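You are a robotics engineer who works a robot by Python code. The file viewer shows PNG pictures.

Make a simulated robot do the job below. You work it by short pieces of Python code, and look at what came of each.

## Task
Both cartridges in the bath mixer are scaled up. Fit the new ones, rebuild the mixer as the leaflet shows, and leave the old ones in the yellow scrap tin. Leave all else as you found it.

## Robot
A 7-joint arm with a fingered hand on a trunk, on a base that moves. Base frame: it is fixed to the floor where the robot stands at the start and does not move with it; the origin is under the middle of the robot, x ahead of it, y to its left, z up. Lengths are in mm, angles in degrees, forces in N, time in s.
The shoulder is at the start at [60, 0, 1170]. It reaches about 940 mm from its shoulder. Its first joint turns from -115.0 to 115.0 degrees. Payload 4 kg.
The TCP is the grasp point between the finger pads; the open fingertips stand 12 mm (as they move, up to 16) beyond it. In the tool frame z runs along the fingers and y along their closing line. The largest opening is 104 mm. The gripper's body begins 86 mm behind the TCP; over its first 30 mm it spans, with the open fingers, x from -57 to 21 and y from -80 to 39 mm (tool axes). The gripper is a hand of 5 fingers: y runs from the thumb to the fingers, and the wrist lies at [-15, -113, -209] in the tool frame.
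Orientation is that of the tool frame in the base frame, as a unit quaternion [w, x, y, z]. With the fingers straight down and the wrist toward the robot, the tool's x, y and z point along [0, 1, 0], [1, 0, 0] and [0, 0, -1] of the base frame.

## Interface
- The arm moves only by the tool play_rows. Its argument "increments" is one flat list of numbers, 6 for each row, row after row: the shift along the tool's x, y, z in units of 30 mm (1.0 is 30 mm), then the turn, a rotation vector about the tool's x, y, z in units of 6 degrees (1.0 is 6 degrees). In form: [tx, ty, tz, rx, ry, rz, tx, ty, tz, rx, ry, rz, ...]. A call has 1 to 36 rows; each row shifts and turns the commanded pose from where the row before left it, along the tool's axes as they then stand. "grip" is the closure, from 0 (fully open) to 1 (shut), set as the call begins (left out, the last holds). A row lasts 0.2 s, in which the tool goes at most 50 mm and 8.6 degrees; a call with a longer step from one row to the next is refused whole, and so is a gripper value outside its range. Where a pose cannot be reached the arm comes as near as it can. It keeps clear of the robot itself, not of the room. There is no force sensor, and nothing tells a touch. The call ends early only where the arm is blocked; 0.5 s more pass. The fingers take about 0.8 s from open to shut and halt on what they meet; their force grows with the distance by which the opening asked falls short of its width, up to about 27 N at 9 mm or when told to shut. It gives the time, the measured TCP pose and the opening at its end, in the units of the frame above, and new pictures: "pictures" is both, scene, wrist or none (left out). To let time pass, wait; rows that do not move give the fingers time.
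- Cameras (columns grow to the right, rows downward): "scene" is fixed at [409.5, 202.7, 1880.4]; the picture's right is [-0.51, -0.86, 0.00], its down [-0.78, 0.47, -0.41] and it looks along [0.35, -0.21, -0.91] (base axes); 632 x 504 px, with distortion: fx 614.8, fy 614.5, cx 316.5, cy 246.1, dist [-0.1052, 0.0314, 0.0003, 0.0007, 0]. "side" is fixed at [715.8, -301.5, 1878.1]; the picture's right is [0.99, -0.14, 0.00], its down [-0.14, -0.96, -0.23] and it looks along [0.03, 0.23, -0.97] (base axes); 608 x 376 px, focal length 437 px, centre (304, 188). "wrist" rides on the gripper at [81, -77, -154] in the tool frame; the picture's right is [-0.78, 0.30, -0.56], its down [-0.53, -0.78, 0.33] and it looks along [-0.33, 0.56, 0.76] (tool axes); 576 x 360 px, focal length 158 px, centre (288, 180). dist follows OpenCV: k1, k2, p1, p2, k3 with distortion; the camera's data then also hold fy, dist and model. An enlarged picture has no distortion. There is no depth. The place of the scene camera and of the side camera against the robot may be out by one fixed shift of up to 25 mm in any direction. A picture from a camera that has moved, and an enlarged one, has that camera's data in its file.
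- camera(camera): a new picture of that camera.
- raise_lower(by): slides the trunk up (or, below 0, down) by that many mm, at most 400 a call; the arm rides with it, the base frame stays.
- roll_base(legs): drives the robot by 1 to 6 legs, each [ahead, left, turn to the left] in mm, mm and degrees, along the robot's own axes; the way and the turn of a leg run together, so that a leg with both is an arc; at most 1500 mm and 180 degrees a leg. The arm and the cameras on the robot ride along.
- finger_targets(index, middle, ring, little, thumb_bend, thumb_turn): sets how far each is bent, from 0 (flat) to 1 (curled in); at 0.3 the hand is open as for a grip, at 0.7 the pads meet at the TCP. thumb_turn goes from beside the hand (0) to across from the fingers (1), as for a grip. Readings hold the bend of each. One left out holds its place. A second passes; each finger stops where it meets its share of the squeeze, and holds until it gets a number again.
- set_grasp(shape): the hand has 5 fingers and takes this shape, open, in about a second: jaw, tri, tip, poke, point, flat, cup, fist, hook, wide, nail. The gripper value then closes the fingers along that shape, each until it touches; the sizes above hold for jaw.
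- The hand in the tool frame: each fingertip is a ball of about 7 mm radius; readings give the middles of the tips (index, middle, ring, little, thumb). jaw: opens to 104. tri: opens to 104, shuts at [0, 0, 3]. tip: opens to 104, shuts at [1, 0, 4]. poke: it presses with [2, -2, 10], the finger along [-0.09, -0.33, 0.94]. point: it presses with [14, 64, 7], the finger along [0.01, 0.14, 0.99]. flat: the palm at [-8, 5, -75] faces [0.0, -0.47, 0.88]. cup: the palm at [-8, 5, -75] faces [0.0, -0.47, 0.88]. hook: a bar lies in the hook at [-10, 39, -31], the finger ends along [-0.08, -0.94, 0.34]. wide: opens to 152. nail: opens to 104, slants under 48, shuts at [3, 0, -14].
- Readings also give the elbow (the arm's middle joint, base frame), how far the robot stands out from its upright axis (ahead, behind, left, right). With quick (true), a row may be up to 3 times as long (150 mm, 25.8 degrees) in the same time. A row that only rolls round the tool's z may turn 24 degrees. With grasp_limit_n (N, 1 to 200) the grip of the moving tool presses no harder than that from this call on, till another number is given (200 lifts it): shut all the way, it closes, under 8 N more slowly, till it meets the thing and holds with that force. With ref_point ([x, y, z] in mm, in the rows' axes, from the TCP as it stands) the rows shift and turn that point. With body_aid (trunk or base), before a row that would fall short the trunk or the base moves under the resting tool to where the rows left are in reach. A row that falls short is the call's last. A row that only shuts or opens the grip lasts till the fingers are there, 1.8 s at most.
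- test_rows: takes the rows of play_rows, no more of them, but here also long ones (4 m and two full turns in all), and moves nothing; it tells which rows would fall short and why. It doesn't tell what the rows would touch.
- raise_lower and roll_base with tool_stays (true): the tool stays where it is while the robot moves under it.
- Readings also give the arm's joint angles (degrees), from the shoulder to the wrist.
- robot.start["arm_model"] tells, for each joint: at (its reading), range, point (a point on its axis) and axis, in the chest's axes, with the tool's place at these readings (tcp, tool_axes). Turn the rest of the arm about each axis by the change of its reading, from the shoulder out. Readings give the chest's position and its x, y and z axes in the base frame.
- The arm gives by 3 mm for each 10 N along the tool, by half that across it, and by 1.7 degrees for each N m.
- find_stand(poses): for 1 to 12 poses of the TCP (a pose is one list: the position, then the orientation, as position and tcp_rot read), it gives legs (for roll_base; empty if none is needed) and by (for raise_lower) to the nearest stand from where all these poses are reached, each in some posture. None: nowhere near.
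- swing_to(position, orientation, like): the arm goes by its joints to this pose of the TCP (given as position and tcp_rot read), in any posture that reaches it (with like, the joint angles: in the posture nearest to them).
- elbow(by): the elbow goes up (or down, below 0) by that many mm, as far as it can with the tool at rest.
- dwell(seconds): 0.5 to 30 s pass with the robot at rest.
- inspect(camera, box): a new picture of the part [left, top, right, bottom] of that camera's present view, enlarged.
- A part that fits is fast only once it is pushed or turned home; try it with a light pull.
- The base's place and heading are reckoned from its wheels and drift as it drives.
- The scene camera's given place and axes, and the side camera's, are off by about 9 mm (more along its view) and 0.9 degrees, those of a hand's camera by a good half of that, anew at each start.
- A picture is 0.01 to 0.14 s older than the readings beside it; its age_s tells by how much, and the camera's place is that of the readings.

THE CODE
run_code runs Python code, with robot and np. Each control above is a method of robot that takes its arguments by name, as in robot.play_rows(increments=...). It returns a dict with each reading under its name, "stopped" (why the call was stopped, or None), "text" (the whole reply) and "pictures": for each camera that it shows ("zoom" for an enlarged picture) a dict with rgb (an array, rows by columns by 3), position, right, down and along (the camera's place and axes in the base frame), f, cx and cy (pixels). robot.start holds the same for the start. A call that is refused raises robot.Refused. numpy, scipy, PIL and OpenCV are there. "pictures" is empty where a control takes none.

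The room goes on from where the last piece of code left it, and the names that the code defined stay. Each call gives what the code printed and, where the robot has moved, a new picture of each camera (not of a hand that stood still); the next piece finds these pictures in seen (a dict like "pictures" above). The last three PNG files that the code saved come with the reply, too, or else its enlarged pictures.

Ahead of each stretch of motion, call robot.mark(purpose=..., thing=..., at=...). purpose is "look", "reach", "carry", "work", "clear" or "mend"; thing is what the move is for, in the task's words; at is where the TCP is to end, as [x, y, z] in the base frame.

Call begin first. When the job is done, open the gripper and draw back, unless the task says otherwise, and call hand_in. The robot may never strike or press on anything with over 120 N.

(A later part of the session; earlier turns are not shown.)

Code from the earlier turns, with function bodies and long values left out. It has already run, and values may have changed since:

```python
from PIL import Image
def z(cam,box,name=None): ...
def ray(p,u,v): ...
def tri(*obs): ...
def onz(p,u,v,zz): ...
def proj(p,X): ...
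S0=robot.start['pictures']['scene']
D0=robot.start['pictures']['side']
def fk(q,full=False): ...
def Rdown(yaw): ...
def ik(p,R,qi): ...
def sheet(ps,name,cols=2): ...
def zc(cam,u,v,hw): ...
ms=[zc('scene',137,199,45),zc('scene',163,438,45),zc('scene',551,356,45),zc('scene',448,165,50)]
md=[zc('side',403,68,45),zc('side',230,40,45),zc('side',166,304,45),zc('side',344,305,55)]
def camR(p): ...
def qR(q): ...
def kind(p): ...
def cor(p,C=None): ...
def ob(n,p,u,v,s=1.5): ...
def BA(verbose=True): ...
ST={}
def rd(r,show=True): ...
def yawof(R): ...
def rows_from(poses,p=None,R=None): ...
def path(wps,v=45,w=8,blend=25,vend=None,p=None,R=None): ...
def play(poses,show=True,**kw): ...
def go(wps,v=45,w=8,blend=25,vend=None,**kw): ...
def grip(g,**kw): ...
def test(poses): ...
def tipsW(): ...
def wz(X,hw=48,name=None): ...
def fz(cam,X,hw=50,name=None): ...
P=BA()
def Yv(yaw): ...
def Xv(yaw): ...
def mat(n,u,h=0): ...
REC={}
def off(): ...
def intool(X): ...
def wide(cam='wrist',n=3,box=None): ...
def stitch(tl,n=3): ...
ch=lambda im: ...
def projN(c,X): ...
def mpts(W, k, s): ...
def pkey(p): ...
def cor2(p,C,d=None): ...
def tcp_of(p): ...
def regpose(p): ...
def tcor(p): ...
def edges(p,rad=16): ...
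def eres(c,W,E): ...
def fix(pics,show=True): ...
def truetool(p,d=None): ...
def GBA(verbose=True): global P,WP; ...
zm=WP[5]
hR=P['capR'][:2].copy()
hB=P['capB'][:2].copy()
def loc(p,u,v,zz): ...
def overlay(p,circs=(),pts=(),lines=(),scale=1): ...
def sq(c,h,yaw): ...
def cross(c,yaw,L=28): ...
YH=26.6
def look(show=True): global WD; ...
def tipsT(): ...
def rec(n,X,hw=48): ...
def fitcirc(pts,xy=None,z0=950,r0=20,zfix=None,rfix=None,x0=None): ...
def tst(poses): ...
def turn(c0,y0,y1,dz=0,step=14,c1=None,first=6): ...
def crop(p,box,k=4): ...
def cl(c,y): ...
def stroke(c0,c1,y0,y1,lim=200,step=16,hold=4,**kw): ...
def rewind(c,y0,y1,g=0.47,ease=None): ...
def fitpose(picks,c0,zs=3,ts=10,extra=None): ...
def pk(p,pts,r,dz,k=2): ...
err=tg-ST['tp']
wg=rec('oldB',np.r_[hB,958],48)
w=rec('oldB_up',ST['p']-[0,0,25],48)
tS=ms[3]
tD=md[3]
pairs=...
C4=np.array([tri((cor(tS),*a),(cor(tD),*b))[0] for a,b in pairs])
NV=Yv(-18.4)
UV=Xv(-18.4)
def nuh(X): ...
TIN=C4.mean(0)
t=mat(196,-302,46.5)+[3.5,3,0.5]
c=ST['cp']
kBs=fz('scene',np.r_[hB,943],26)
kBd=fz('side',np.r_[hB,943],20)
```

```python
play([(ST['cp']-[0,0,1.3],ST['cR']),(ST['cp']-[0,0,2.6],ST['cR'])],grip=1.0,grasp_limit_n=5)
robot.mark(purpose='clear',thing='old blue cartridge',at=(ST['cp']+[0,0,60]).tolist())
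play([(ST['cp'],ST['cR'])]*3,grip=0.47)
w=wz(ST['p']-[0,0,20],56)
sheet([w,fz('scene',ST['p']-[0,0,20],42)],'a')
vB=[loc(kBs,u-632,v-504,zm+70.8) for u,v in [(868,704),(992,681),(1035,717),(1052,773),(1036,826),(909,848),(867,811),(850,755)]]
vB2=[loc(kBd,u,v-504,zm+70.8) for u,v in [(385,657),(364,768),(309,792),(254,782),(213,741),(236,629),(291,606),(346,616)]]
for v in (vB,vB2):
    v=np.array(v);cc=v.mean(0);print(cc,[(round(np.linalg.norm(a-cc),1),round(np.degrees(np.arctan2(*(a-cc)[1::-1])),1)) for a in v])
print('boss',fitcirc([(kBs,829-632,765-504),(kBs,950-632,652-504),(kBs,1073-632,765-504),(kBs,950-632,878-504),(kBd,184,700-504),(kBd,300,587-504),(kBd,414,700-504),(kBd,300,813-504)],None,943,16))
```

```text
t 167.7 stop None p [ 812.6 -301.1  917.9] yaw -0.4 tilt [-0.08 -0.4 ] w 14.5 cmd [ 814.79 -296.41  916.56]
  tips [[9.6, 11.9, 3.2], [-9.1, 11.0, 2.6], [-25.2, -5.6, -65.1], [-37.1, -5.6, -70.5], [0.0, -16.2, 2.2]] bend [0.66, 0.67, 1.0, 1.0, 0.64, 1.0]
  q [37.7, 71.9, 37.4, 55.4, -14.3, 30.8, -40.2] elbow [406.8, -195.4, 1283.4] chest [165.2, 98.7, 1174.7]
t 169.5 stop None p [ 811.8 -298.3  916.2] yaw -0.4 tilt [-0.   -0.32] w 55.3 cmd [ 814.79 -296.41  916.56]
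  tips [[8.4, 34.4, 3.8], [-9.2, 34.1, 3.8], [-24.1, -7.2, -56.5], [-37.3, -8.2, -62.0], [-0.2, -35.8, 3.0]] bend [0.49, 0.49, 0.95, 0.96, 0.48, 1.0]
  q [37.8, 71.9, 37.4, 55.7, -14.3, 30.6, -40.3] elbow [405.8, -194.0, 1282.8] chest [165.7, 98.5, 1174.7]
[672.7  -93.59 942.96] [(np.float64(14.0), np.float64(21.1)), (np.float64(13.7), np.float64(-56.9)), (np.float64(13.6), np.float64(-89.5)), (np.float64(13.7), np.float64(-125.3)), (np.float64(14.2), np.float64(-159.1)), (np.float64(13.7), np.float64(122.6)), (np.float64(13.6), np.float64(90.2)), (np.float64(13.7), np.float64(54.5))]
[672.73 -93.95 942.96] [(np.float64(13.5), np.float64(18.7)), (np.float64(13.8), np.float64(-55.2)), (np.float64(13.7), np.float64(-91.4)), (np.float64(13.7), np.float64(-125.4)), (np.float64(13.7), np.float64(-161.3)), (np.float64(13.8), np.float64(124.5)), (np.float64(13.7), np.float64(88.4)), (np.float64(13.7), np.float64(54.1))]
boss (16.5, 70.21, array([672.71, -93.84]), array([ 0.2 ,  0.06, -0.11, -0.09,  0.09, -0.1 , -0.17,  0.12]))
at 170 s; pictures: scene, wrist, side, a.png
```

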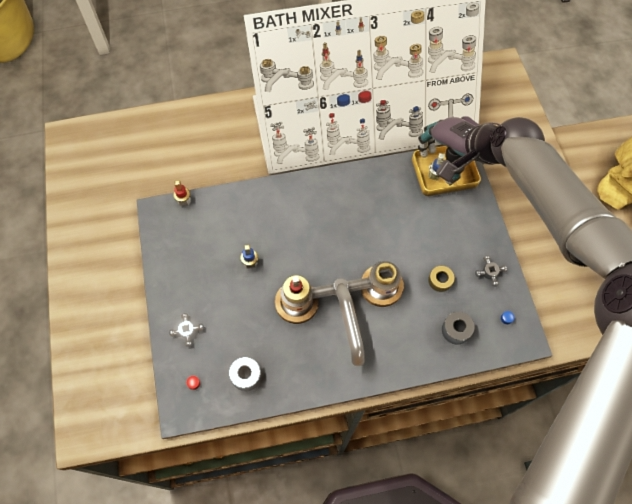

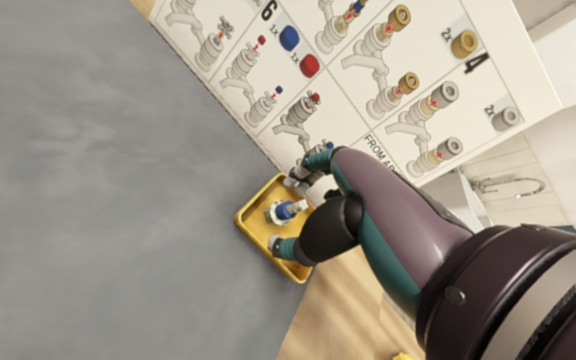

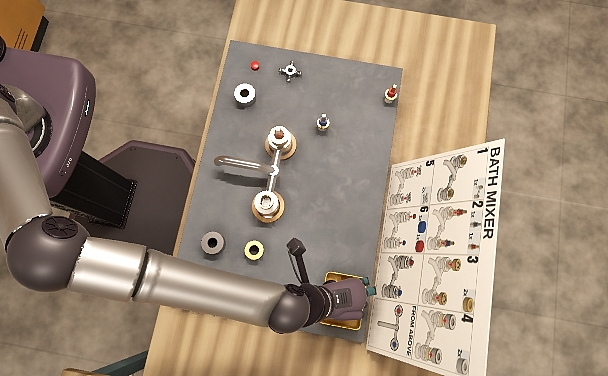

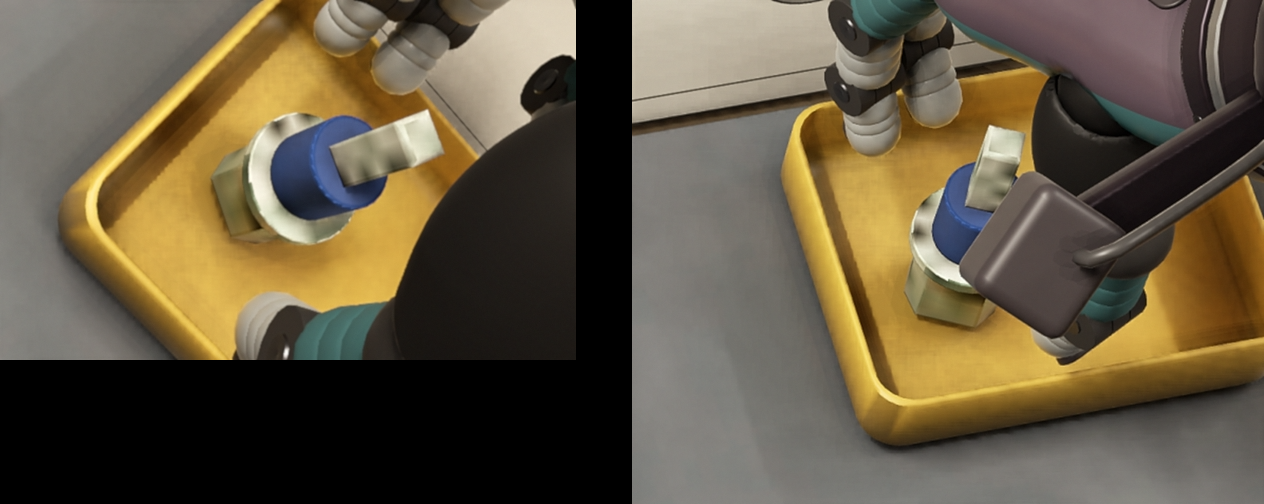

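```python
for h,nm in((hR,'R'),(hB,'B')):
  for y0,y1 in((-165,160),(-180,150),(-170,170),(-190,140)):
    ps=[(ST['cp']+[0,0,100],ST['cR'])]
    for k in range(1,5): ps.append((ps[0][0]*(1-k/4)+np.r_[h,1010]*k/4,Rdown(y0*k/4)))
    ps.append((np.r_[h,944],Rdown(y0)))
    for y in np.linspace(y0,y1,17)[1:]: ps.append((np.r_[h,944],Rdown(y)))
    print(nm,y0,y1,end=' ');tst(ps)
Image.new('RGB',(8,8)).save('a.png')
```

```text
R -165 160 every row is in reach

R -180 150 every row is in reach

R -170 170 every row is in reach

R -190 140 every row is in reach

B -165 160 every row is in reach

B -180 150 every row is in reach

B -170 170 every row is in reach

B -190 140 every row is in reach
at 170 s; pictures: scene, wrist, side, a.png
```

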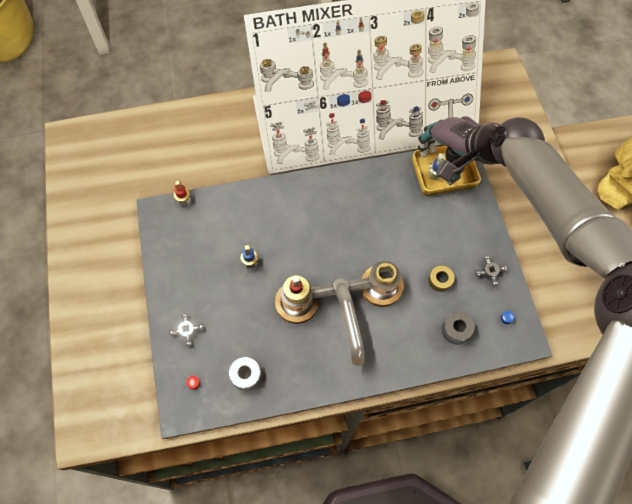

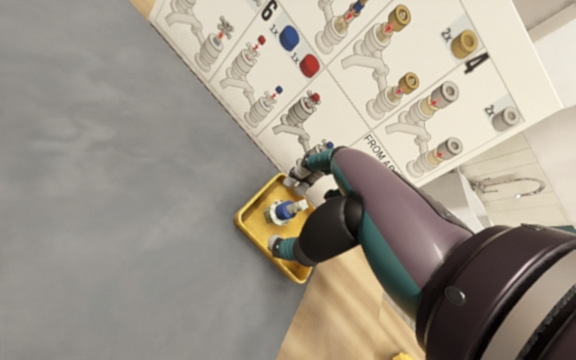

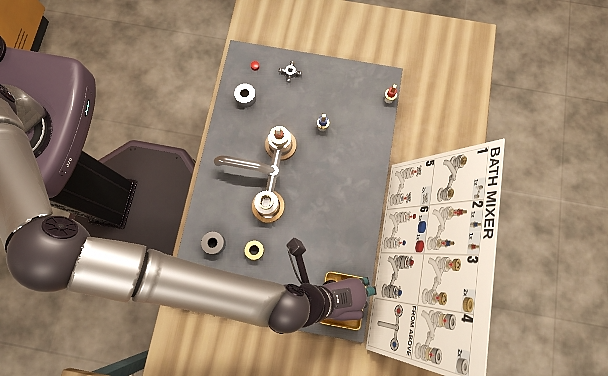

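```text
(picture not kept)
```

```python
tg=np.r_[hR,zm+72.3];t=tg+[1.5,2,0.3]
robot.mark(purpose='reach',thing='red nut',at=tg.tolist())
c=ST['cp']
go([(c+[0,0,65],None),(np.r_[c[:2]*.75+t[:2]*.25,1015],-35),(t+[0,0,75],-155),(t+[0,0,35],-170),(t,-170)],blend=30,vend=7,w=8.5)
o=look();w0=wz(np.r_[hR,945],48)
err=tg-ST['tp'];print('err',err,ST['tR'].T@err)
sheet([w0,overlay(w0,[(np.r_[hR,zm+77.5],20.8),(np.r_[hR,zm+91],10.2)],tipsT())],'a')
```

```text
t 175.2 stop None p [720.8  49.9 943.8] yaw -170.6 tilt [-0.16 -0.01] w 55.3 cmd [722.14  51.02 944.76]
  tips [[8.4, 34.4, 3.8], [-9.2, 34.1, 3.8], [-25.4, -7.1, -55.5], [-37.3, -8.2, -62.0], [-0.2, -35.8, 3.0]] bend [0.49, 0.49, 0.95, 0.96, 0.48, 1.0]
  q [-38.8, 70.0, -44.5, 59.4, 28.1, 98.7, 152.3] elbow [526.1, 194.4, 1295.5] chest [165.3, 101.3, 1175.3]
fix [-0.35 -0.71 -1.56  0.07  0.01  0.02] sd [0.2  0.24 0.26 0.08 0.13 0.08] n [ 1  0  9 48  4  9 21 20] med 0.16078154919933804
true [721.11  48.54 943.24] cmd-true [1.03 2.47 1.52] yaw -170.33 tilt [-0.04  0.03]
err [-0.47  0.47  1.22] [-0.54  0.38 -1.22]
at 175 s; pictures: scene, wrist, side, a.png
```

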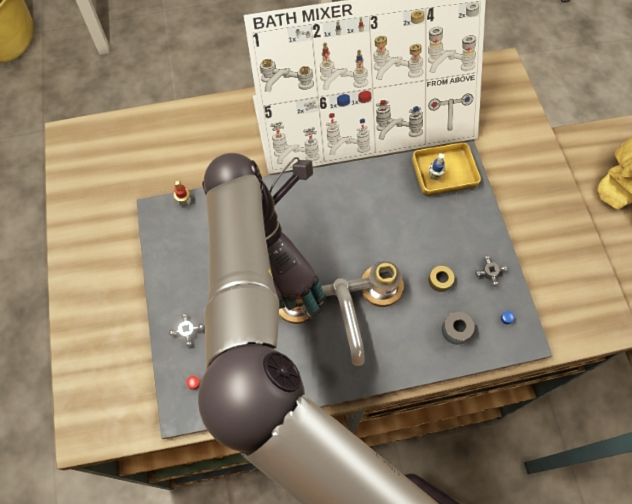

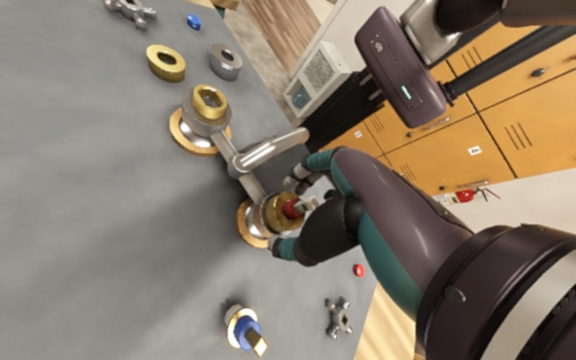

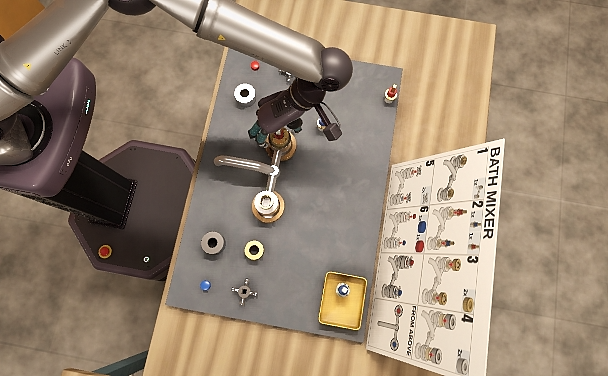

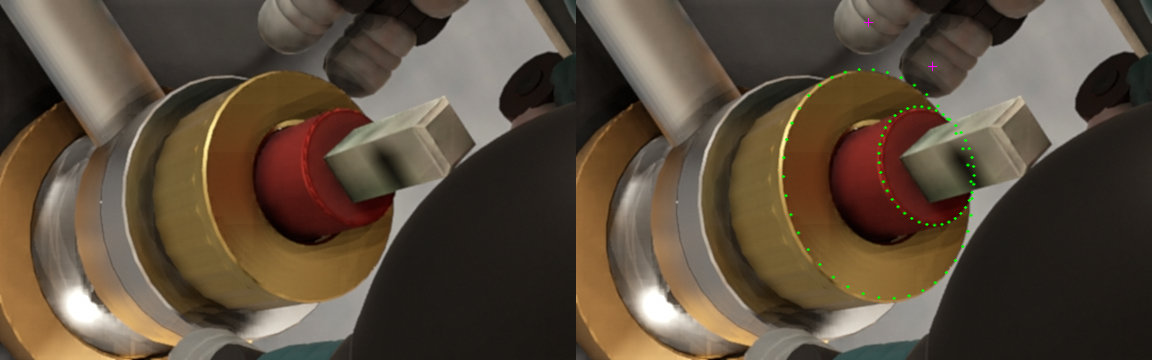

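```python
cR=np.r_[hR,zm+72]+[1.4,2.3,1.0]
REC['nutR0']=dict(w=w0)
robot.mark(purpose='work',thing='red nut',at=cR.tolist())
stroke(cR,cR+[0.3,0,1.2],-170,165,step=15,hold=4)
look();w=wz(np.r_[hR,946],48)
sheet([w,overlay(w,[(np.r_[hR,zm+77.5],20.8),(np.r_[hR,zm+91],10.2)])],'a')
```

```text
t 182.1 stop None p [723.   49.9 947. ] yaw 164.3 tilt [0.02 0.16] w 30.0 cmd [722.34  51.32 946.36]
  tips [[8.7, 22.2, 4.2], [-8.6, 23.0, 3.1], [-24.9, -4.8, -65.1], [-36.5, -5.4, -70.8], [0.8, -24.6, 2.7]] bend [0.58, 0.58, 1.0, 1.0, 0.55, 1.0]
  q [-27.4, 66.2, -29.3, 57.2, -151.4, -100.1, -2.5] elbow [534.4, 131.6, 1315.9] chest [166.1, 99.5, 1173.7]
fix [ 0.01 -0.68 -0.58  0.07 -0.02 -0.01] sd [0.35 0.32 0.33 0.12 0.16 0.1 ] n [ 0  0  0 49  4  8 18 11] med 0.15893232861058484
true [721.46  48.66 945.64] cmd-true [0.88 2.66 0.72] yaw 164.40 tilt [0.34 0.15]
at 182 s; pictures: scene, wrist, side, a.png
```

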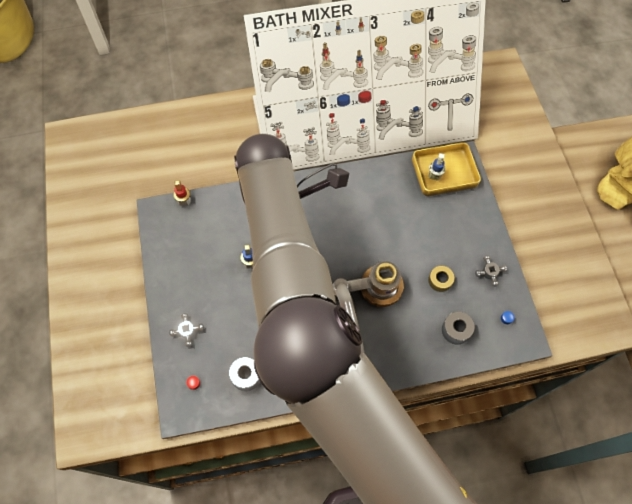

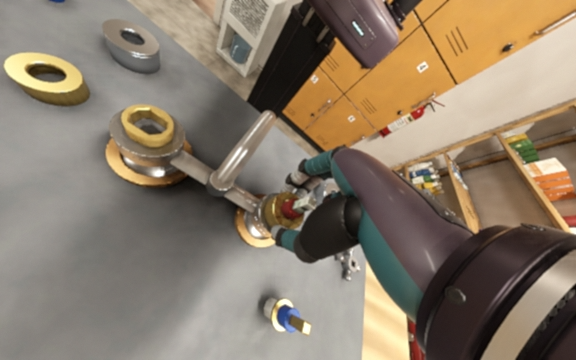

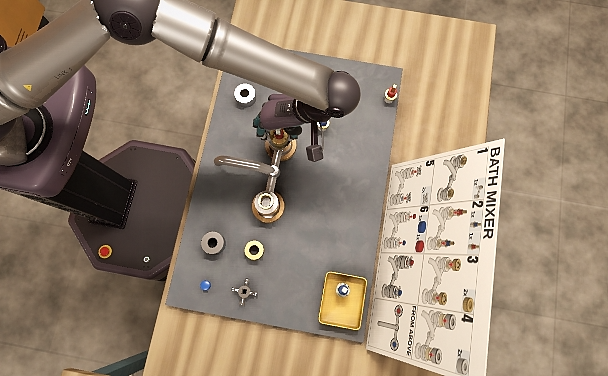

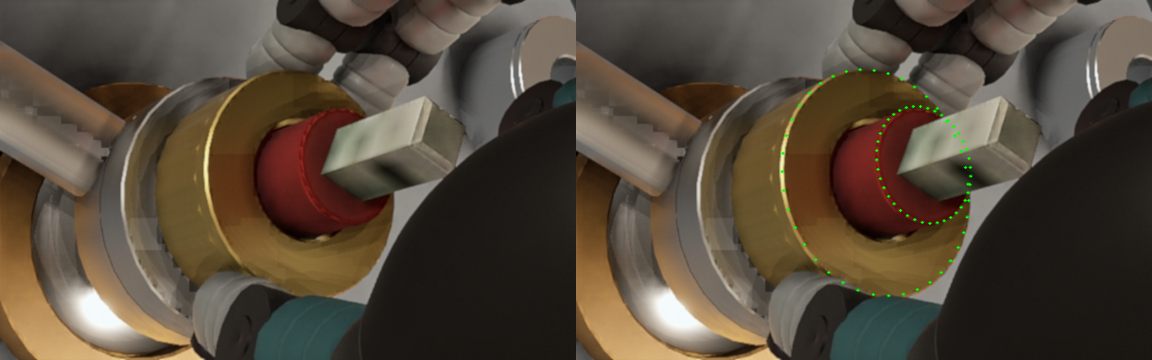

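```python
def ok(poses):
    t=robot.test_rows(increments=rows_from(poses[:36]))['text']
    if not t.startswith('every row is in reach'): print(t);raise RuntimeError('not in reach')
def rewind(c,y0,y1,g=0.47,ease=None):
    p0=ST['cp'].copy() if ease is None else ease
    ps=[(p0,ST['cR'])]*3+turn(p0,y0,y1,c1=c,step=21,first=10);ok(ps)
    r=play(ps,grip=g,show=False);print(' back',ST['p'],r['joint angles'],r['width']);return r
def stroke(c0,c1,y0,y1,lim=200,step=16,hold=4,**kw):
    ps=[(c0,ST['cR'])]*hold+turn(c0,y0,y1,c1=c1,step=step);ok(ps)
    return play(ps,grip=1.0,grasp_limit_n=lim,**kw)
rewind(cR+[0,0,1.4],165,-170)
stroke(cR+[0,0,1.4],cR+[0,0,2.8],-170,165)
rewind(cR+[0,0,2.8],165,-170)
stroke(cR+[0,0,2.8],cR+[0,0,4.2],-170,165)
look();w=wz(np.r_[hR,948],48)
sheet([w,overlay(w,[(np.r_[hR,zm+77.5],20.8),(np.r_[hR,zm+91],10.2)])],'a')
```

```text
back [722.2  50.4 947.2] [-31.0, 64.5, -26.1, 59.0, 13.5, 96.4, 160.4] 55.2
t 194.8 stop None p [719.9  47.8 948.9] yaw 164.3 tilt [-0.02  0.41] w 29.2 cmd [722.04  51.32 947.96]
  tips [[9.5, 21.4, 3.9], [-9.1, 22.8, 4.1], [-24.8, -3.9, -66.0], [-36.6, -4.8, -71.3], [-0.8, -25.5, 2.6]] bend [0.59, 0.58, 1.0, 1.0, 0.58, 1.0]
  q [-27.4, 66.0, -29.5, 57.3, -151.6, -100.5, -2.6] elbow [536.8, 129.3, 1317.2] chest [166.1, 100.4, 1174.7]
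 back [722.6  50.3 948.2] [-31.2, 64.5, -26.4, 59.2, 13.9, 96.3, 160.3] 55.6
t 207.1 stop None p [721.2  49.6 951. ] yaw 164.3 tilt [ 0.14 -0.18] w 29.8 cmd [722.04  51.32 949.36]
  tips [[9.9, 22.0, 3.9], [-9.1, 23.1, 4.6], [-25.2, -4.2, -66.5], [-37.2, -5.6, -70.2], [-0.3, -25.5, 2.3]] bend [0.59, 0.58, 1.0, 1.0, 0.56, 1.0]
  q [-27.2, 65.6, -29.0, 57.5, -151.8, -100.0, -2.6] elbow [533.6, 129.6, 1319.0] chest [166.2, 101.0, 1175.4]
fix [ 0.54 -1.41 -0.31  0.11 -0.   -0.07] sd [0.34 0.32 0.34 0.12 0.16 0.1 ] n [ 0  0  0 53  4  7 18 12] med 0.1521378256946157
true [721.14  47.64 949.89] cmd-true [ 0.89  3.68 -0.53] yaw 164.51 tilt [ 0.44 -0.19]
at 207 s; pictures: scene, wrist, side, a.png
```

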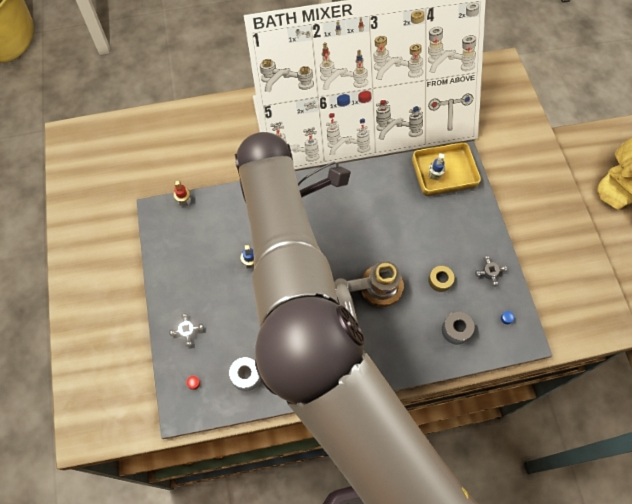

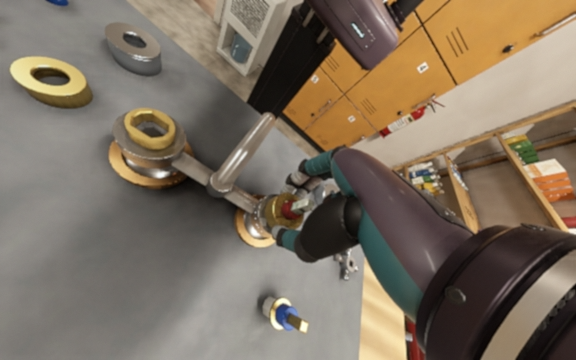

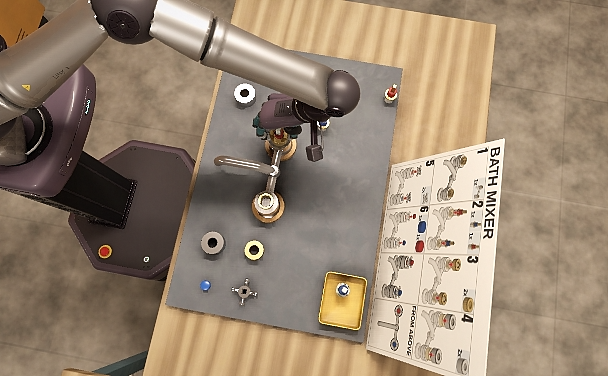

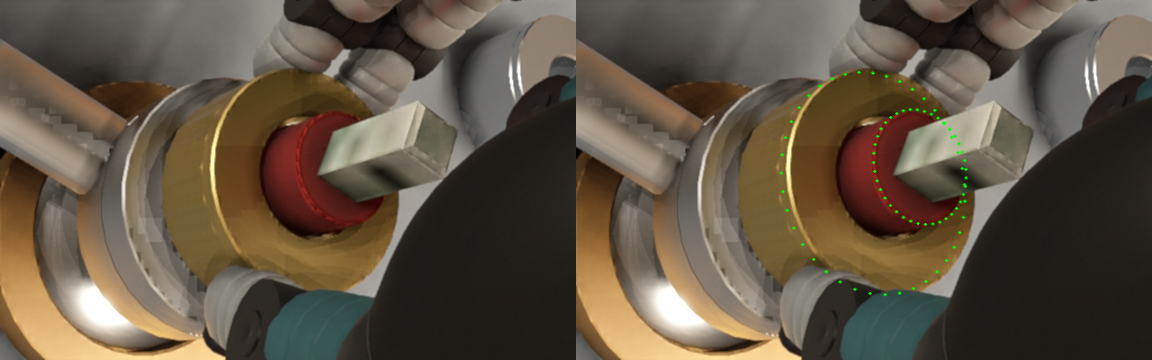

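```python
rewind(cR+[0,0,3.8],165,-170)
stroke(cR+[0,0,3.8],cR+[0,0.3,10],-170,165)
look();w=wz(np.r_[hR,950],48)
sheet([w,overlay(w,[(np.r_[hR,zm+77.5],20.8),(np.r_[hR,zm+91],10.2)])],'a')
```

```text
back [722.1  49.2 949.9] [-30.7, 64.4, -26.1, 58.8, 13.8, 96.7, 160.6] 55.3
t 219.2 stop None p [722.   49.9 956.5] yaw 163.9 tilt [ 0.16 -0.02] w 30.9 cmd [722.04  51.62 955.16]
  tips [[8.8, 22.0, 3.2], [-9.2, 23.3, 3.8], [-24.5, -4.2, -65.8], [-36.8, -6.5, -70.5], [1.4, -24.9, 1.9]] bend [0.58, 0.58, 1.0, 1.0, 0.55, 1.0]
  q [-26.7, 64.9, -27.8, 57.3, -152.7, -100.5, -1.7] elbow [533.0, 124.6, 1323.5] chest [165.7, 101.8, 1175.0]
fix [ 0.83  0.12 -1.38  0.05  0.11  0.04] sd [0.3  0.32 0.33 0.12 0.11 0.11] n [10  0  0 57  4  8 19 11] med 0.2710276361741794
true [722.01  48.19 957.26] cmd-true [ 0.03  3.43 -2.1 ] yaw 164.17 tilt [0.38 0.07]
at 219 s; pictures: scene, wrist, side, a.png
```

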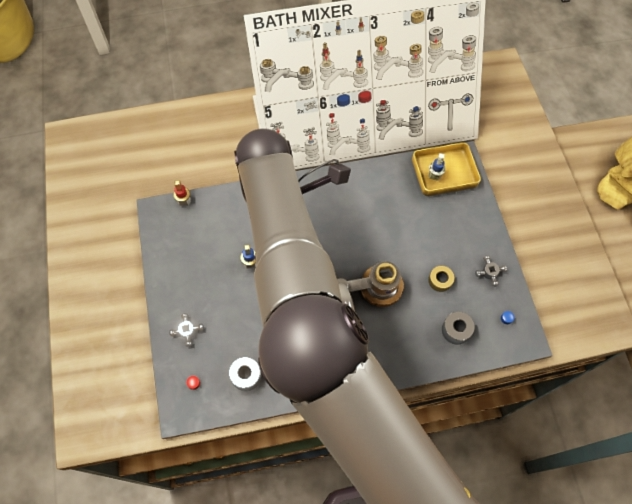

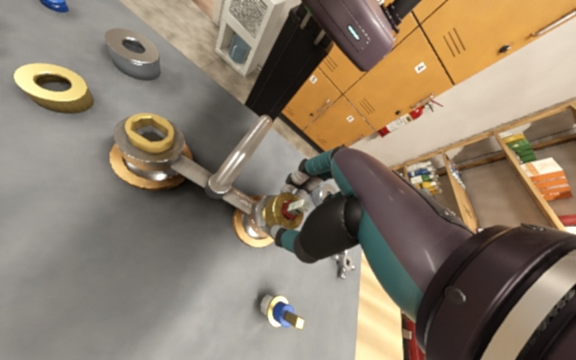

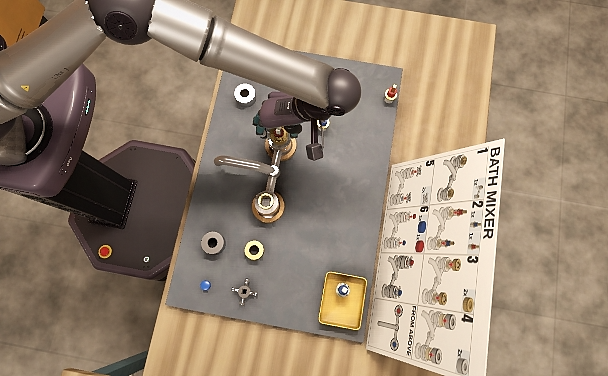

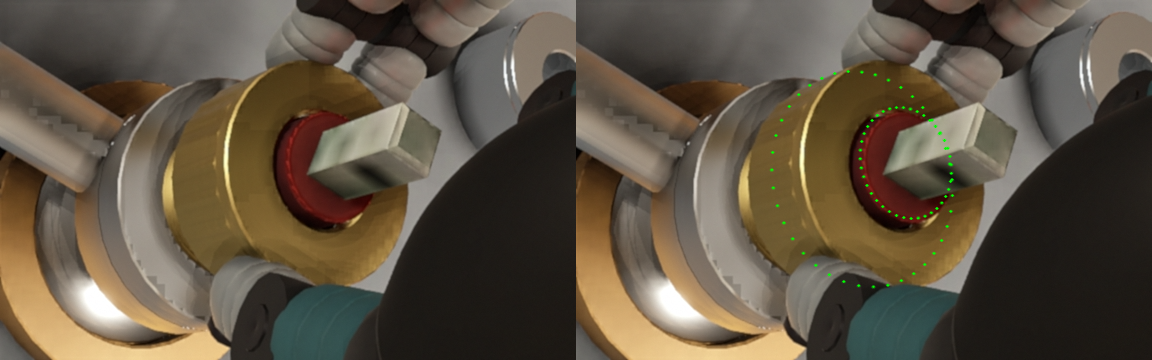

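```python
c=ST['cp']
robot.mark(purpose='carry',thing='red nut',at=mat(-15,103,14).tolist())
go([(c+[0,0,58],None)],v=11,vend=11,grasp_limit_n=15,grip=1.0)
w=rec('nutR_up',ST['p']-[0,0,30],64)
t=mat(-15,103,13.5)+[1.5,1.5,0.5]
c=ST['cp']
ps=path([(np.r_[(c[:2]*.3+t[:2]*.7),1008],85),(t+[0,0,50],YH),(t,YH)],vend=6,blend=35,w=8.5);ok(ps)
play(ps)
w2=rec('nutR_put',ST['p']-[0,0,3],48);print('height of TCP over mat',ST['tp'][2]-zm)
sheet([w,w2],'a')
```

```text
t 220.8 stop None p [ 721.    50.4 1014. ] yaw 163.9 tilt [ 0.16 -0.02] w 32.2 cmd [ 722.04   51.62 1013.16]
  tips [[9.6, 22.1, 4.2], [-9.2, 23.3, 3.8], [-24.5, -4.2, -65.8], [-36.8, -6.5, -70.5], [-0.2, -24.3, 2.4]] bend [0.59, 0.58, 1.0, 1.0, 0.56, 1.0]
  q [-27.2, 59.8, -29.2, 57.0, -153.6, -105.9, -1.2] elbow [520.5, 126.6, 1350.6] chest [165.6, 101.8, 1175.0]
fix [ 0.49  0.81  0.57  0.17  0.18 -0.06] sd [0.33 0.31 0.15 0.06 0.08 0.04] n [114   0  36  65   8   8  19  17] med 0.2310782493284229
true [ 721.41   48.   1014.9 ] cmd-true [ 0.63  3.62 -1.73] yaw 164.03 tilt [0.47 0.19]
t 225.3 stop None p [741.1 151.7 887.8] yaw 25.8 tilt [0.06 0.1 ] w 32.1 cmd [740.41 152.99 886.16]
  tips [[9.6, 22.1, 4.2], [-9.2, 23.3, 3.8], [-24.5, -4.2, -65.8], [-36.8, -6.5, -70.5], [-0.2, -24.3, 2.4]] bend [0.59, 0.58, 1.0, 1.0, 0.56, 1.0]
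  q [-43.3, 53.2, -30.7, 104.1, -67.7, -34.2, 63.2] elbow [474.4, 198.7, 1384.1] chest [165.3, 102.3, 1174.6]
fix [-0.5   0.15  0.27 -0.07  0.    0.09] sd [0.09 0.22 0.15 0.07 0.04 0.03] n [ 42  17   0 160   7   0  11   0] med 0.1091357103483906
true [741.16 150.64 889.28] cmd-true [-0.75  2.35 -3.12] yaw 26.02 tilt [-0.04  0.04]
height of TCP over mat 17.119041803228356
at 225 s; pictures: scene, wrist, side, a.png
```

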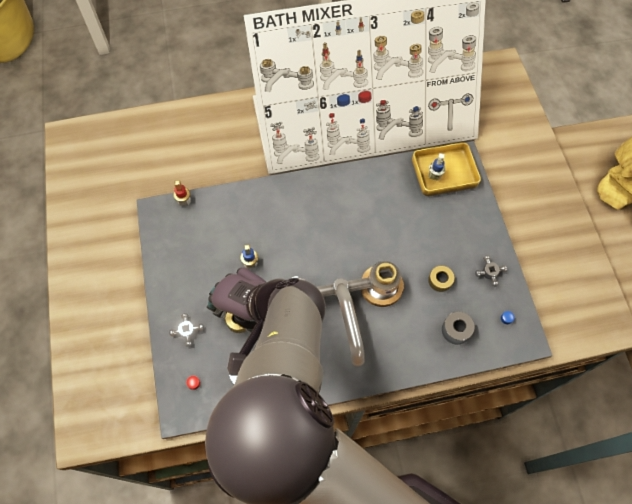

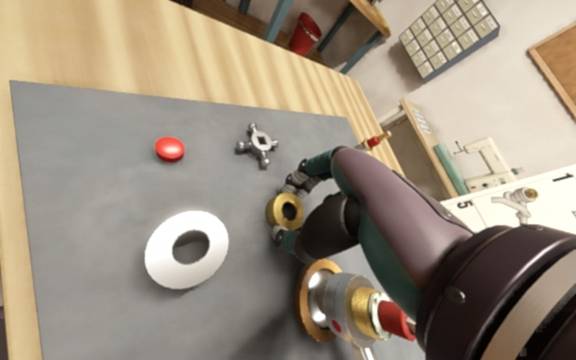

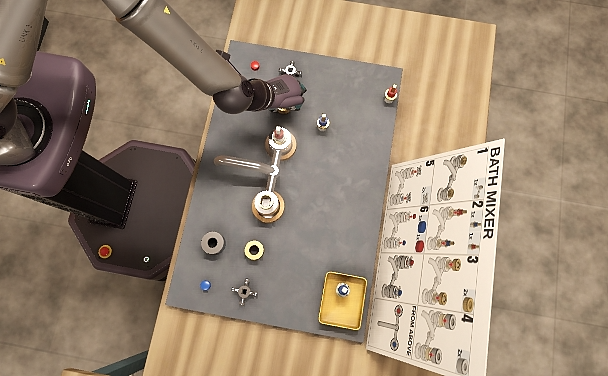

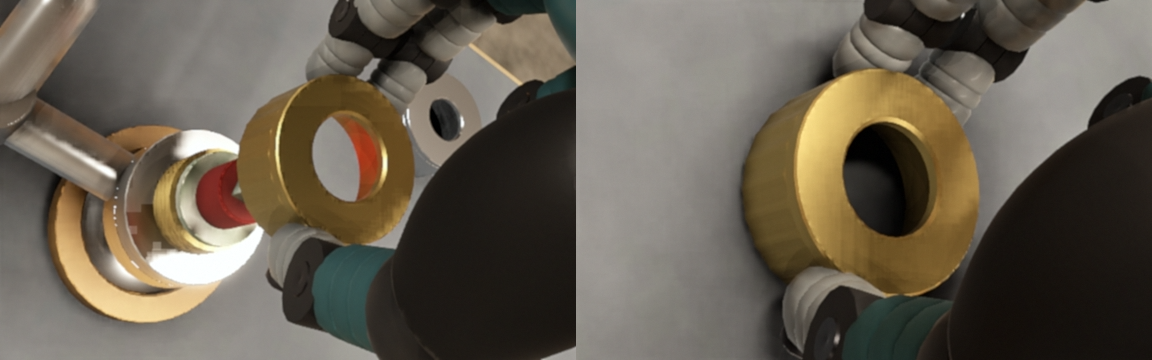

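```python
c,R=fitpose(pk(w2,[(219,180),(246,88),(294,69),(364,98),(402,190),(344,296),(236,245)],20.8,0,1)+pk(w2,[(166,190),(172,145),(185,252)],20.8,-18.6,1),ST['tp']+[0,0,5])
```

```text
centre [740.19 150.41 894.47] h 22.3 in tool [ 0.22 -0.98 -5.18] tilt [2.7  0.42] axis in tool (deg) [-2.62 -0.86] sd [0.37 0.18 0.62 0.98 0.7 ] res [-0.29  0.44 -0.22 -0.11 -0.02  0.3   0.23 -0.06  0.31 -0.48]
at 225 s; pictures: none, as the robot has not moved
```

```python
def setdown(dz,g,thing,up=40):
    c=ST['cp'].copy()
    play([(c-[0,0,dz*.6],ST['cR']),(c-[0,0,dz],ST['cR'])],grip=1.0,grasp_limit_n=5,show=False)
    robot.mark(purpose='clear',thing=thing,at=(ST['cp']+[0,0,up]).tolist())
    return play([(ST['cp'],ST['cR'])]*3,grip=g)
setdown(3.5,0.47,'red nut')
REC['nutR_put']['wopen']=wz(ST['p']-[0,0,3],48);REC['nutR_put']['cp']=ST['cp'].copy()
tg=np.r_[hR,zm+87.5]-0.8*Yv(YH);t=tg+[0.5,2.5,-2]
robot.mark(purpose='reach',thing='old red cartridge',at=tg.tolist())
c=ST['cp']
go([(c+[0,0,90],None),(np.r_[c[:2]*.7+t[:2]*.3,1015],None),(t+[0,0,58],None),(t,None)],blend=25,vend=7)
o=look();w0=wz(np.r_[hR,958],48)
err=tg-ST['tp'];print('err',err,ST['tR'].T@err)
sheet([REC['nutR_put']['wopen'],overlay(w0,[(np.r_[hR,zm+91],10.2)],tipsT())],'a')
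```

```text
t 228.1 stop None p [743.1 152.6 886. ] yaw 25.8 tilt [0.06 0.1 ] w 55.2 cmd [740.41 152.99 882.66]
  tips [[8.4, 35.1, 4.1], [-8.8, 34.6, 4.0], [-25.1, -7.0, -55.7], [-35.8, -8.3, -61.0], [-0.4, -35.9, 2.4]] bend [0.49, 0.49, 0.96, 0.96, 0.49, 1.0]
  q [-43.2, 53.7, -30.6, 103.9, -67.1, -34.4, 62.6] elbow [474.6, 199.4, 1381.5] chest [166.0, 101.5, 1175.3]
t 230.6 stop None p [720.3  48.4 959.7] yaw 25.9 tilt [0.06 0.1 ] w 55.2 cmd [720.42  51.16 957.66]
  tips [[8.4, 35.1, 4.1], [-8.8, 34.6, 4.0], [-25.1, -7.0, -55.7], [-35.8, -8.3, -61.0], [-0.4, -35.9, 2.4]] bend [0.49, 0.49, 0.95, 0.96, 0.49, 1.0]
  q [-32.7, 42.6, -35.4, 107.5, -86.5, -41.7, 67.8] elbow [449.3, 140.6, 1432.3] chest [165.9, 101.1, 1175.0]
fix [-1.26 -1.19  0.41  0.06 -0.11 -0.11] sd [0.13 0.27 0.17 0.05 0.04 0.02] n [ 73  38   0 149   3   5  23   9] med 0.11894006238546359
true [719.    47.3  959.84] cmd-true [ 1.42  3.86 -2.17] yaw 26.07 tilt [-0.   -0.04]
err [ 0.92  1.36 -0.17] [0.82 1.42 0.17]
at 231 s; pictures: scene, wrist, side, a.png
```

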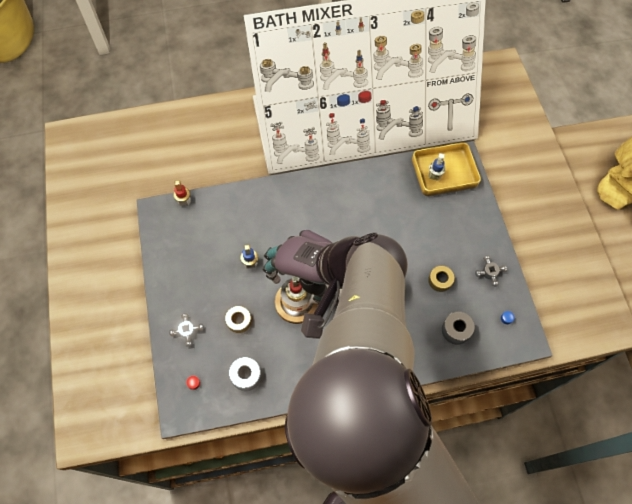

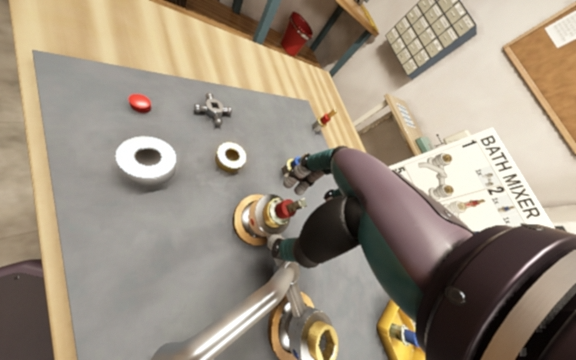

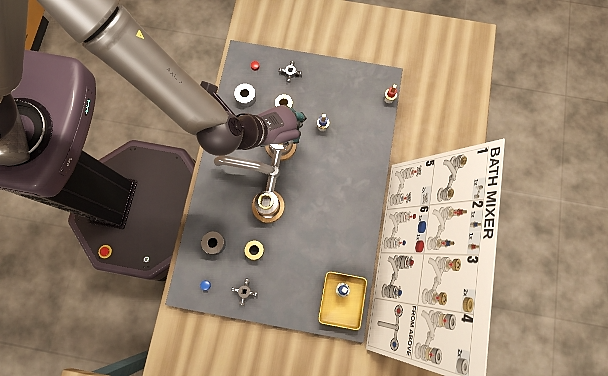

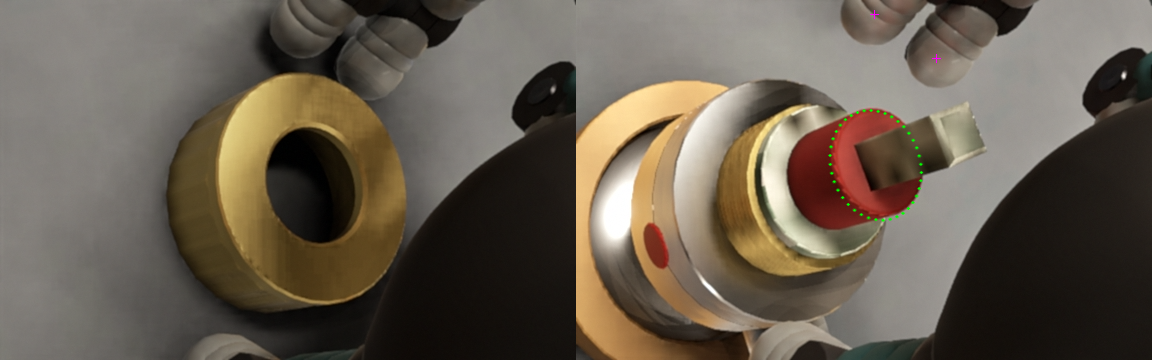

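```python
play([(ST['cp']+(err+[0.3,0.3,0])*[1,1,.5],ST['cR'])]*5,grip=1.0,grasp_limit_n=15)
wg=rec('oldR',np.r_[hR,958],48)
robot.mark(purpose='work',thing='old red cartridge',at=(ST['cp']+[0,0,48]).tolist())
go([(ST['cp']+[0,0,48],None)],v=8,vend=8)
w=rec('oldR_up',ST['p']-[0,0,25],48)
assert 6<ST['r']['width']<22
t=mat(196,-350,46.5)+[3.5,5,-2]
robot.mark(purpose='carry',thing='old red cartridge',at=t.tolist())
c=ST['cp']
ps=path([(np.r_[(c[:2]*.5+t[:2]*.5),1012],5),(t+[0,0,90],-12),(t,-12)],vend=6,blend=30);ok(ps);play(ps)
look();print('height',ST['tp'][2]-zm)
sheet([wg,w,wz(ST['p']-[0,0,20],64),fz('scene',ST['p']-[0,0,20],42)],'a')
```

```text
t 232.3 stop None p [722.   50.3 960.5] yaw 25.8 tilt [0.06 0.1 ] w 20.0 cmd [721.64  52.82 957.58]
  tips [[9.2, 15.3, 3.3], [-9.4, 15.3, 3.5], [-25.1, -7.0, -55.7], [-35.8, -8.3, -61.0], [0.3, -18.3, 3.7]] bend [0.64, 0.64, 0.95, 0.96, 0.62, 1.0]
  q [-32.9, 42.7, -35.4, 107.3, -86.6, -41.5, 68.2] elbow [448.8, 141.5, 1432.5] chest [165.8, 101.1, 1175.0]
fix [-1.37 -1.08  1.14 -0.01  0.02  0.01] sd [0.13 0.27 0.17 0.05 0.04 0.02] n [ 72  38   0 160   4   5  23   9] med 0.12425821588326
true [720.57  49.17 960.06] cmd-true [ 1.07  3.64 -2.48] yaw 26.03 tilt [ 0.01 -0.06]
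t 234.2 stop None p [ 721.5   50.7 1009.2] yaw 25.8 tilt [0.06 0.1 ] w 13.0 cmd [ 721.64   52.82 1005.58]
  tips [[8.7, 12.5, 3.6], [-9.3, 11.9, 3.5], [-24.7, -5.0, -65.3], [-36.7, -5.0, -70.1], [0.6, -15.5, 3.4]] bend [0.66, 0.66, 1.0, 1.0, 0.64, 1.0]
  q [-35.6, 36.6, -38.9, 106.7, -96.4, -42.5, 77.8] elbow [419.9, 142.6, 1456.5] chest [165.8, 101.1, 1175.0]
fix [ 0.43 -1.04  0.16  0.02 -0.08 -0.04] sd [0.18 0.36 0.2  0.07 0.05 0.02] n [ 78  35   0 160   3  12  23  11] med 0.12129037984478322
true [ 721.13   48.57 1008.8 ] cmd-true [ 0.51  4.25 -3.22] yaw 25.99 tilt [ 0.02 -0.1 ]
t 238.7 stop None p [ 794.  -344.   917.9] yaw -12.8 tilt [-0.09 -0.07] w 12.9 cmd [ 799.64 -339.96  916.66]
  tips [[8.7, 12.5, 3.6], [-9.3, 11.9, 3.5], [-25.8, -3.6, -64.3], [-36.7, -5.0, -70.1], [0.0, -13.6, 2.0]] bend [0.66, 0.66, 1.0, 1.0, 0.64, 1.0]
  q [4.3, 73.7, -44.6, 56.2, -92.9, -46.8, 107.4] elbow [529.2, -53.6, 1271.6] chest [166.7, 99.4, 1173.5]
fix [-2.23 -1.55  0.17 -0.11  0.   -0.03] sd [1.32 1.54 1.8  0.27 0.26 0.18] n [ 0  4 47  0  0  0  0  0] med 0.10428575248455944
true [ 792.01 -344.83  918.68] cmd-true [ 7.63  4.87 -2.02] yaw -12.56 tilt [-0.34 -0.13]
height 46.51644285044404
at 239 s; pictures: scene, wrist, side, a.png
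```

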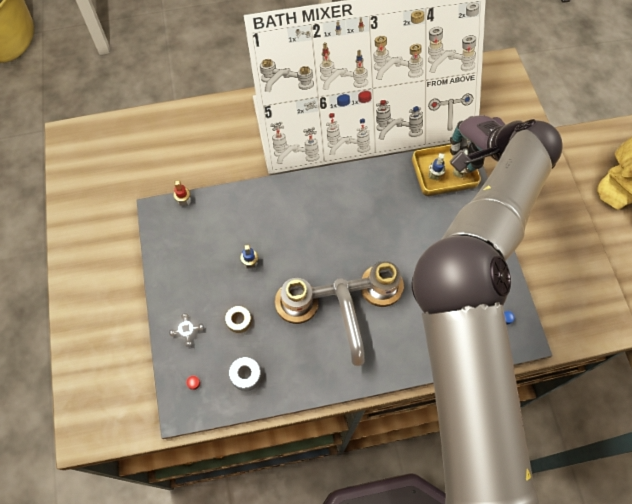

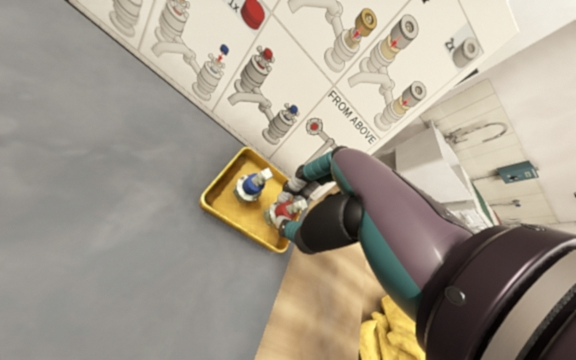

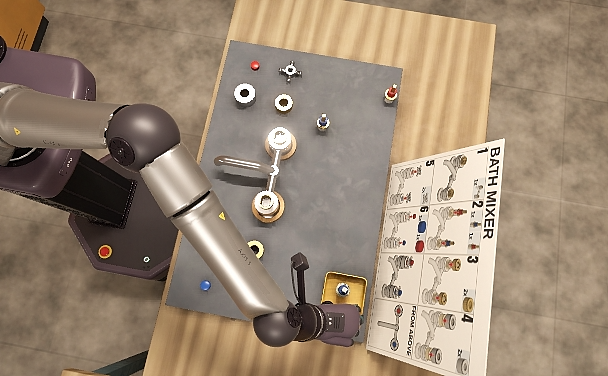

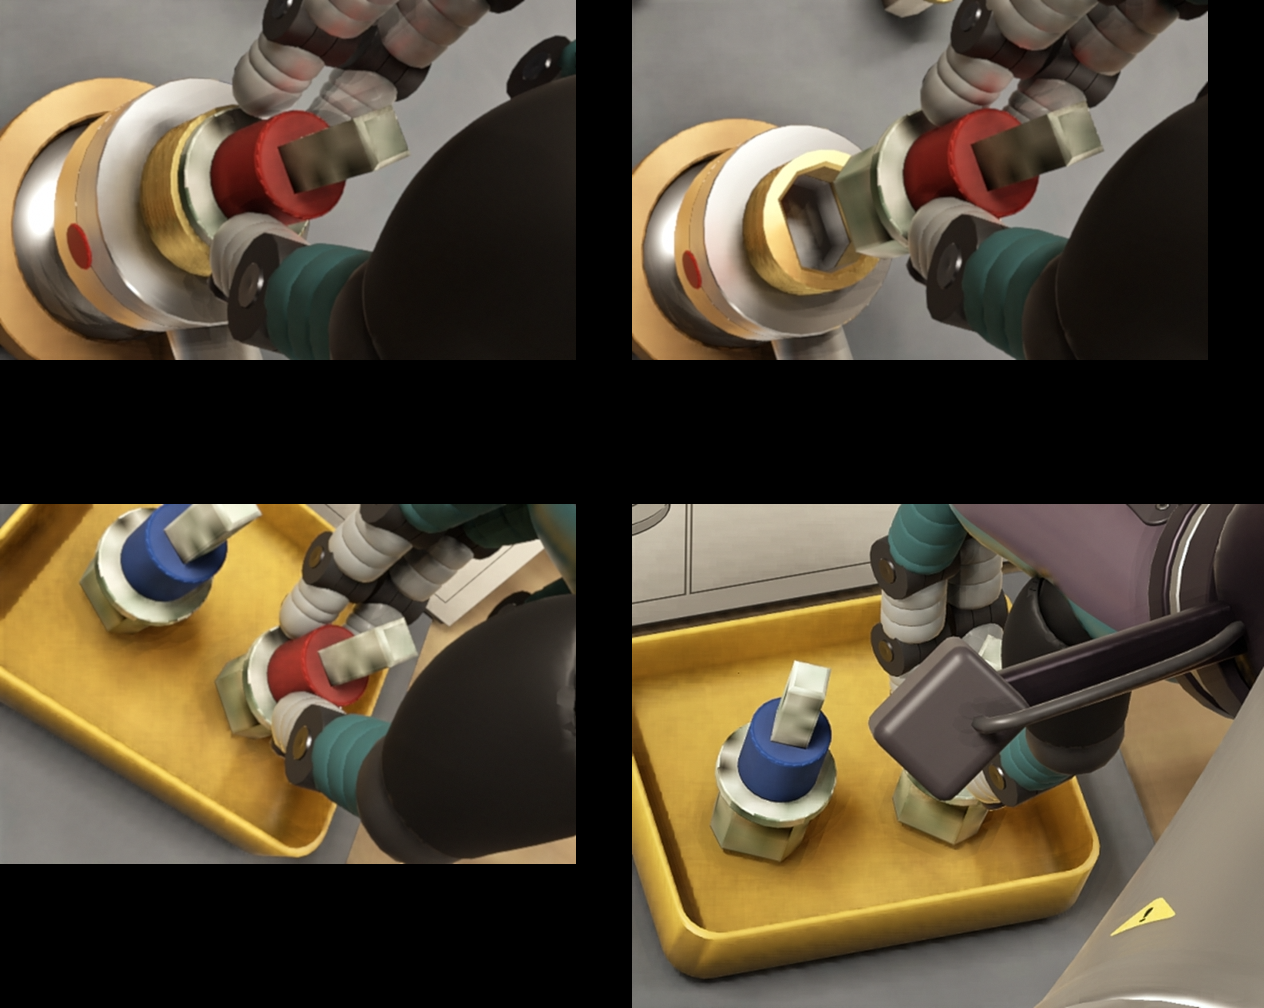

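```python
setdown(1.2,0.47,'old red cartridge',60)
kRs=fz('scene',np.r_[hR,943],26);kBs=fz('scene',np.r_[hB,943],26);kRd=fz('side',np.r_[hR,943],20);kBd=fz('side',np.r_[hB,943],20)
def octa(c,R,yaw,a=37.2,Rm=None):
    ang=[a,a+(180-2*a)/3,a+2*(180-2*a)/3,180-a];ang=ang+[x+180 for x in ang]
    v=[np.array(c)+(np.eye(3) if Rm is None else Rm)@(R*Yv(yaw+x)) for x in ang];return [(v[i],v[(i+1)%8]) for i in range(8)]
sheet([overlay(p,[(np.r_[h,zm+70.5],16.5)],lines=octa(np.r_[h,zm+70.5],13.7,-18.3)) for p,h in((kRs,hR),(kRd,hR),(kBs,hB),(kBd,hB))],'a')
ps=[]
for X,yw in((P['cR'],-29),(P['cB'],-21.5)):
    for cam,hw in(('scene',26),('side',22)):
        p=fz(cam,X-[0,0,35],hw);ps.append(overlay(p,[(np.r_[X[:2],zm+46],10.2),(np.r_[X[:2],zm+29],15)],lines=sq(X-[0,0,.7],4.5,yw)+sq(np.r_[X[:2],zm+46],4.5,yw)+octa(np.r_[X[:2],zm],11.8,yw,40)))
sheet(ps,'b')
sheet([wz(ST['p']-[0,0,20],64)],'c',1)
```

```text
t 241.4 stop None p [ 794.  -343.8  918. ] yaw -12.8 tilt [0. 0.] w 55.7 cmd [ 799.64 -339.96  915.46]
  tips [[9.0, 35.3, 4.4], [-8.1, 35.0, 4.0], [-25.2, -7.0, -55.3], [-36.3, -7.8, -62.0], [-0.2, -35.8, 2.3]] bend [0.49, 0.49, 0.95, 0.96, 0.48, 1.0]
  q [4.3, 73.7, -44.6, 56.2, -93.0, -46.8, 107.4] elbow [528.6, -45.2, 1273.8] chest [166.6, 99.4, 1173.5]
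at 241 s; pictures: scene, wrist, side, a.png, b.png, c.png
```

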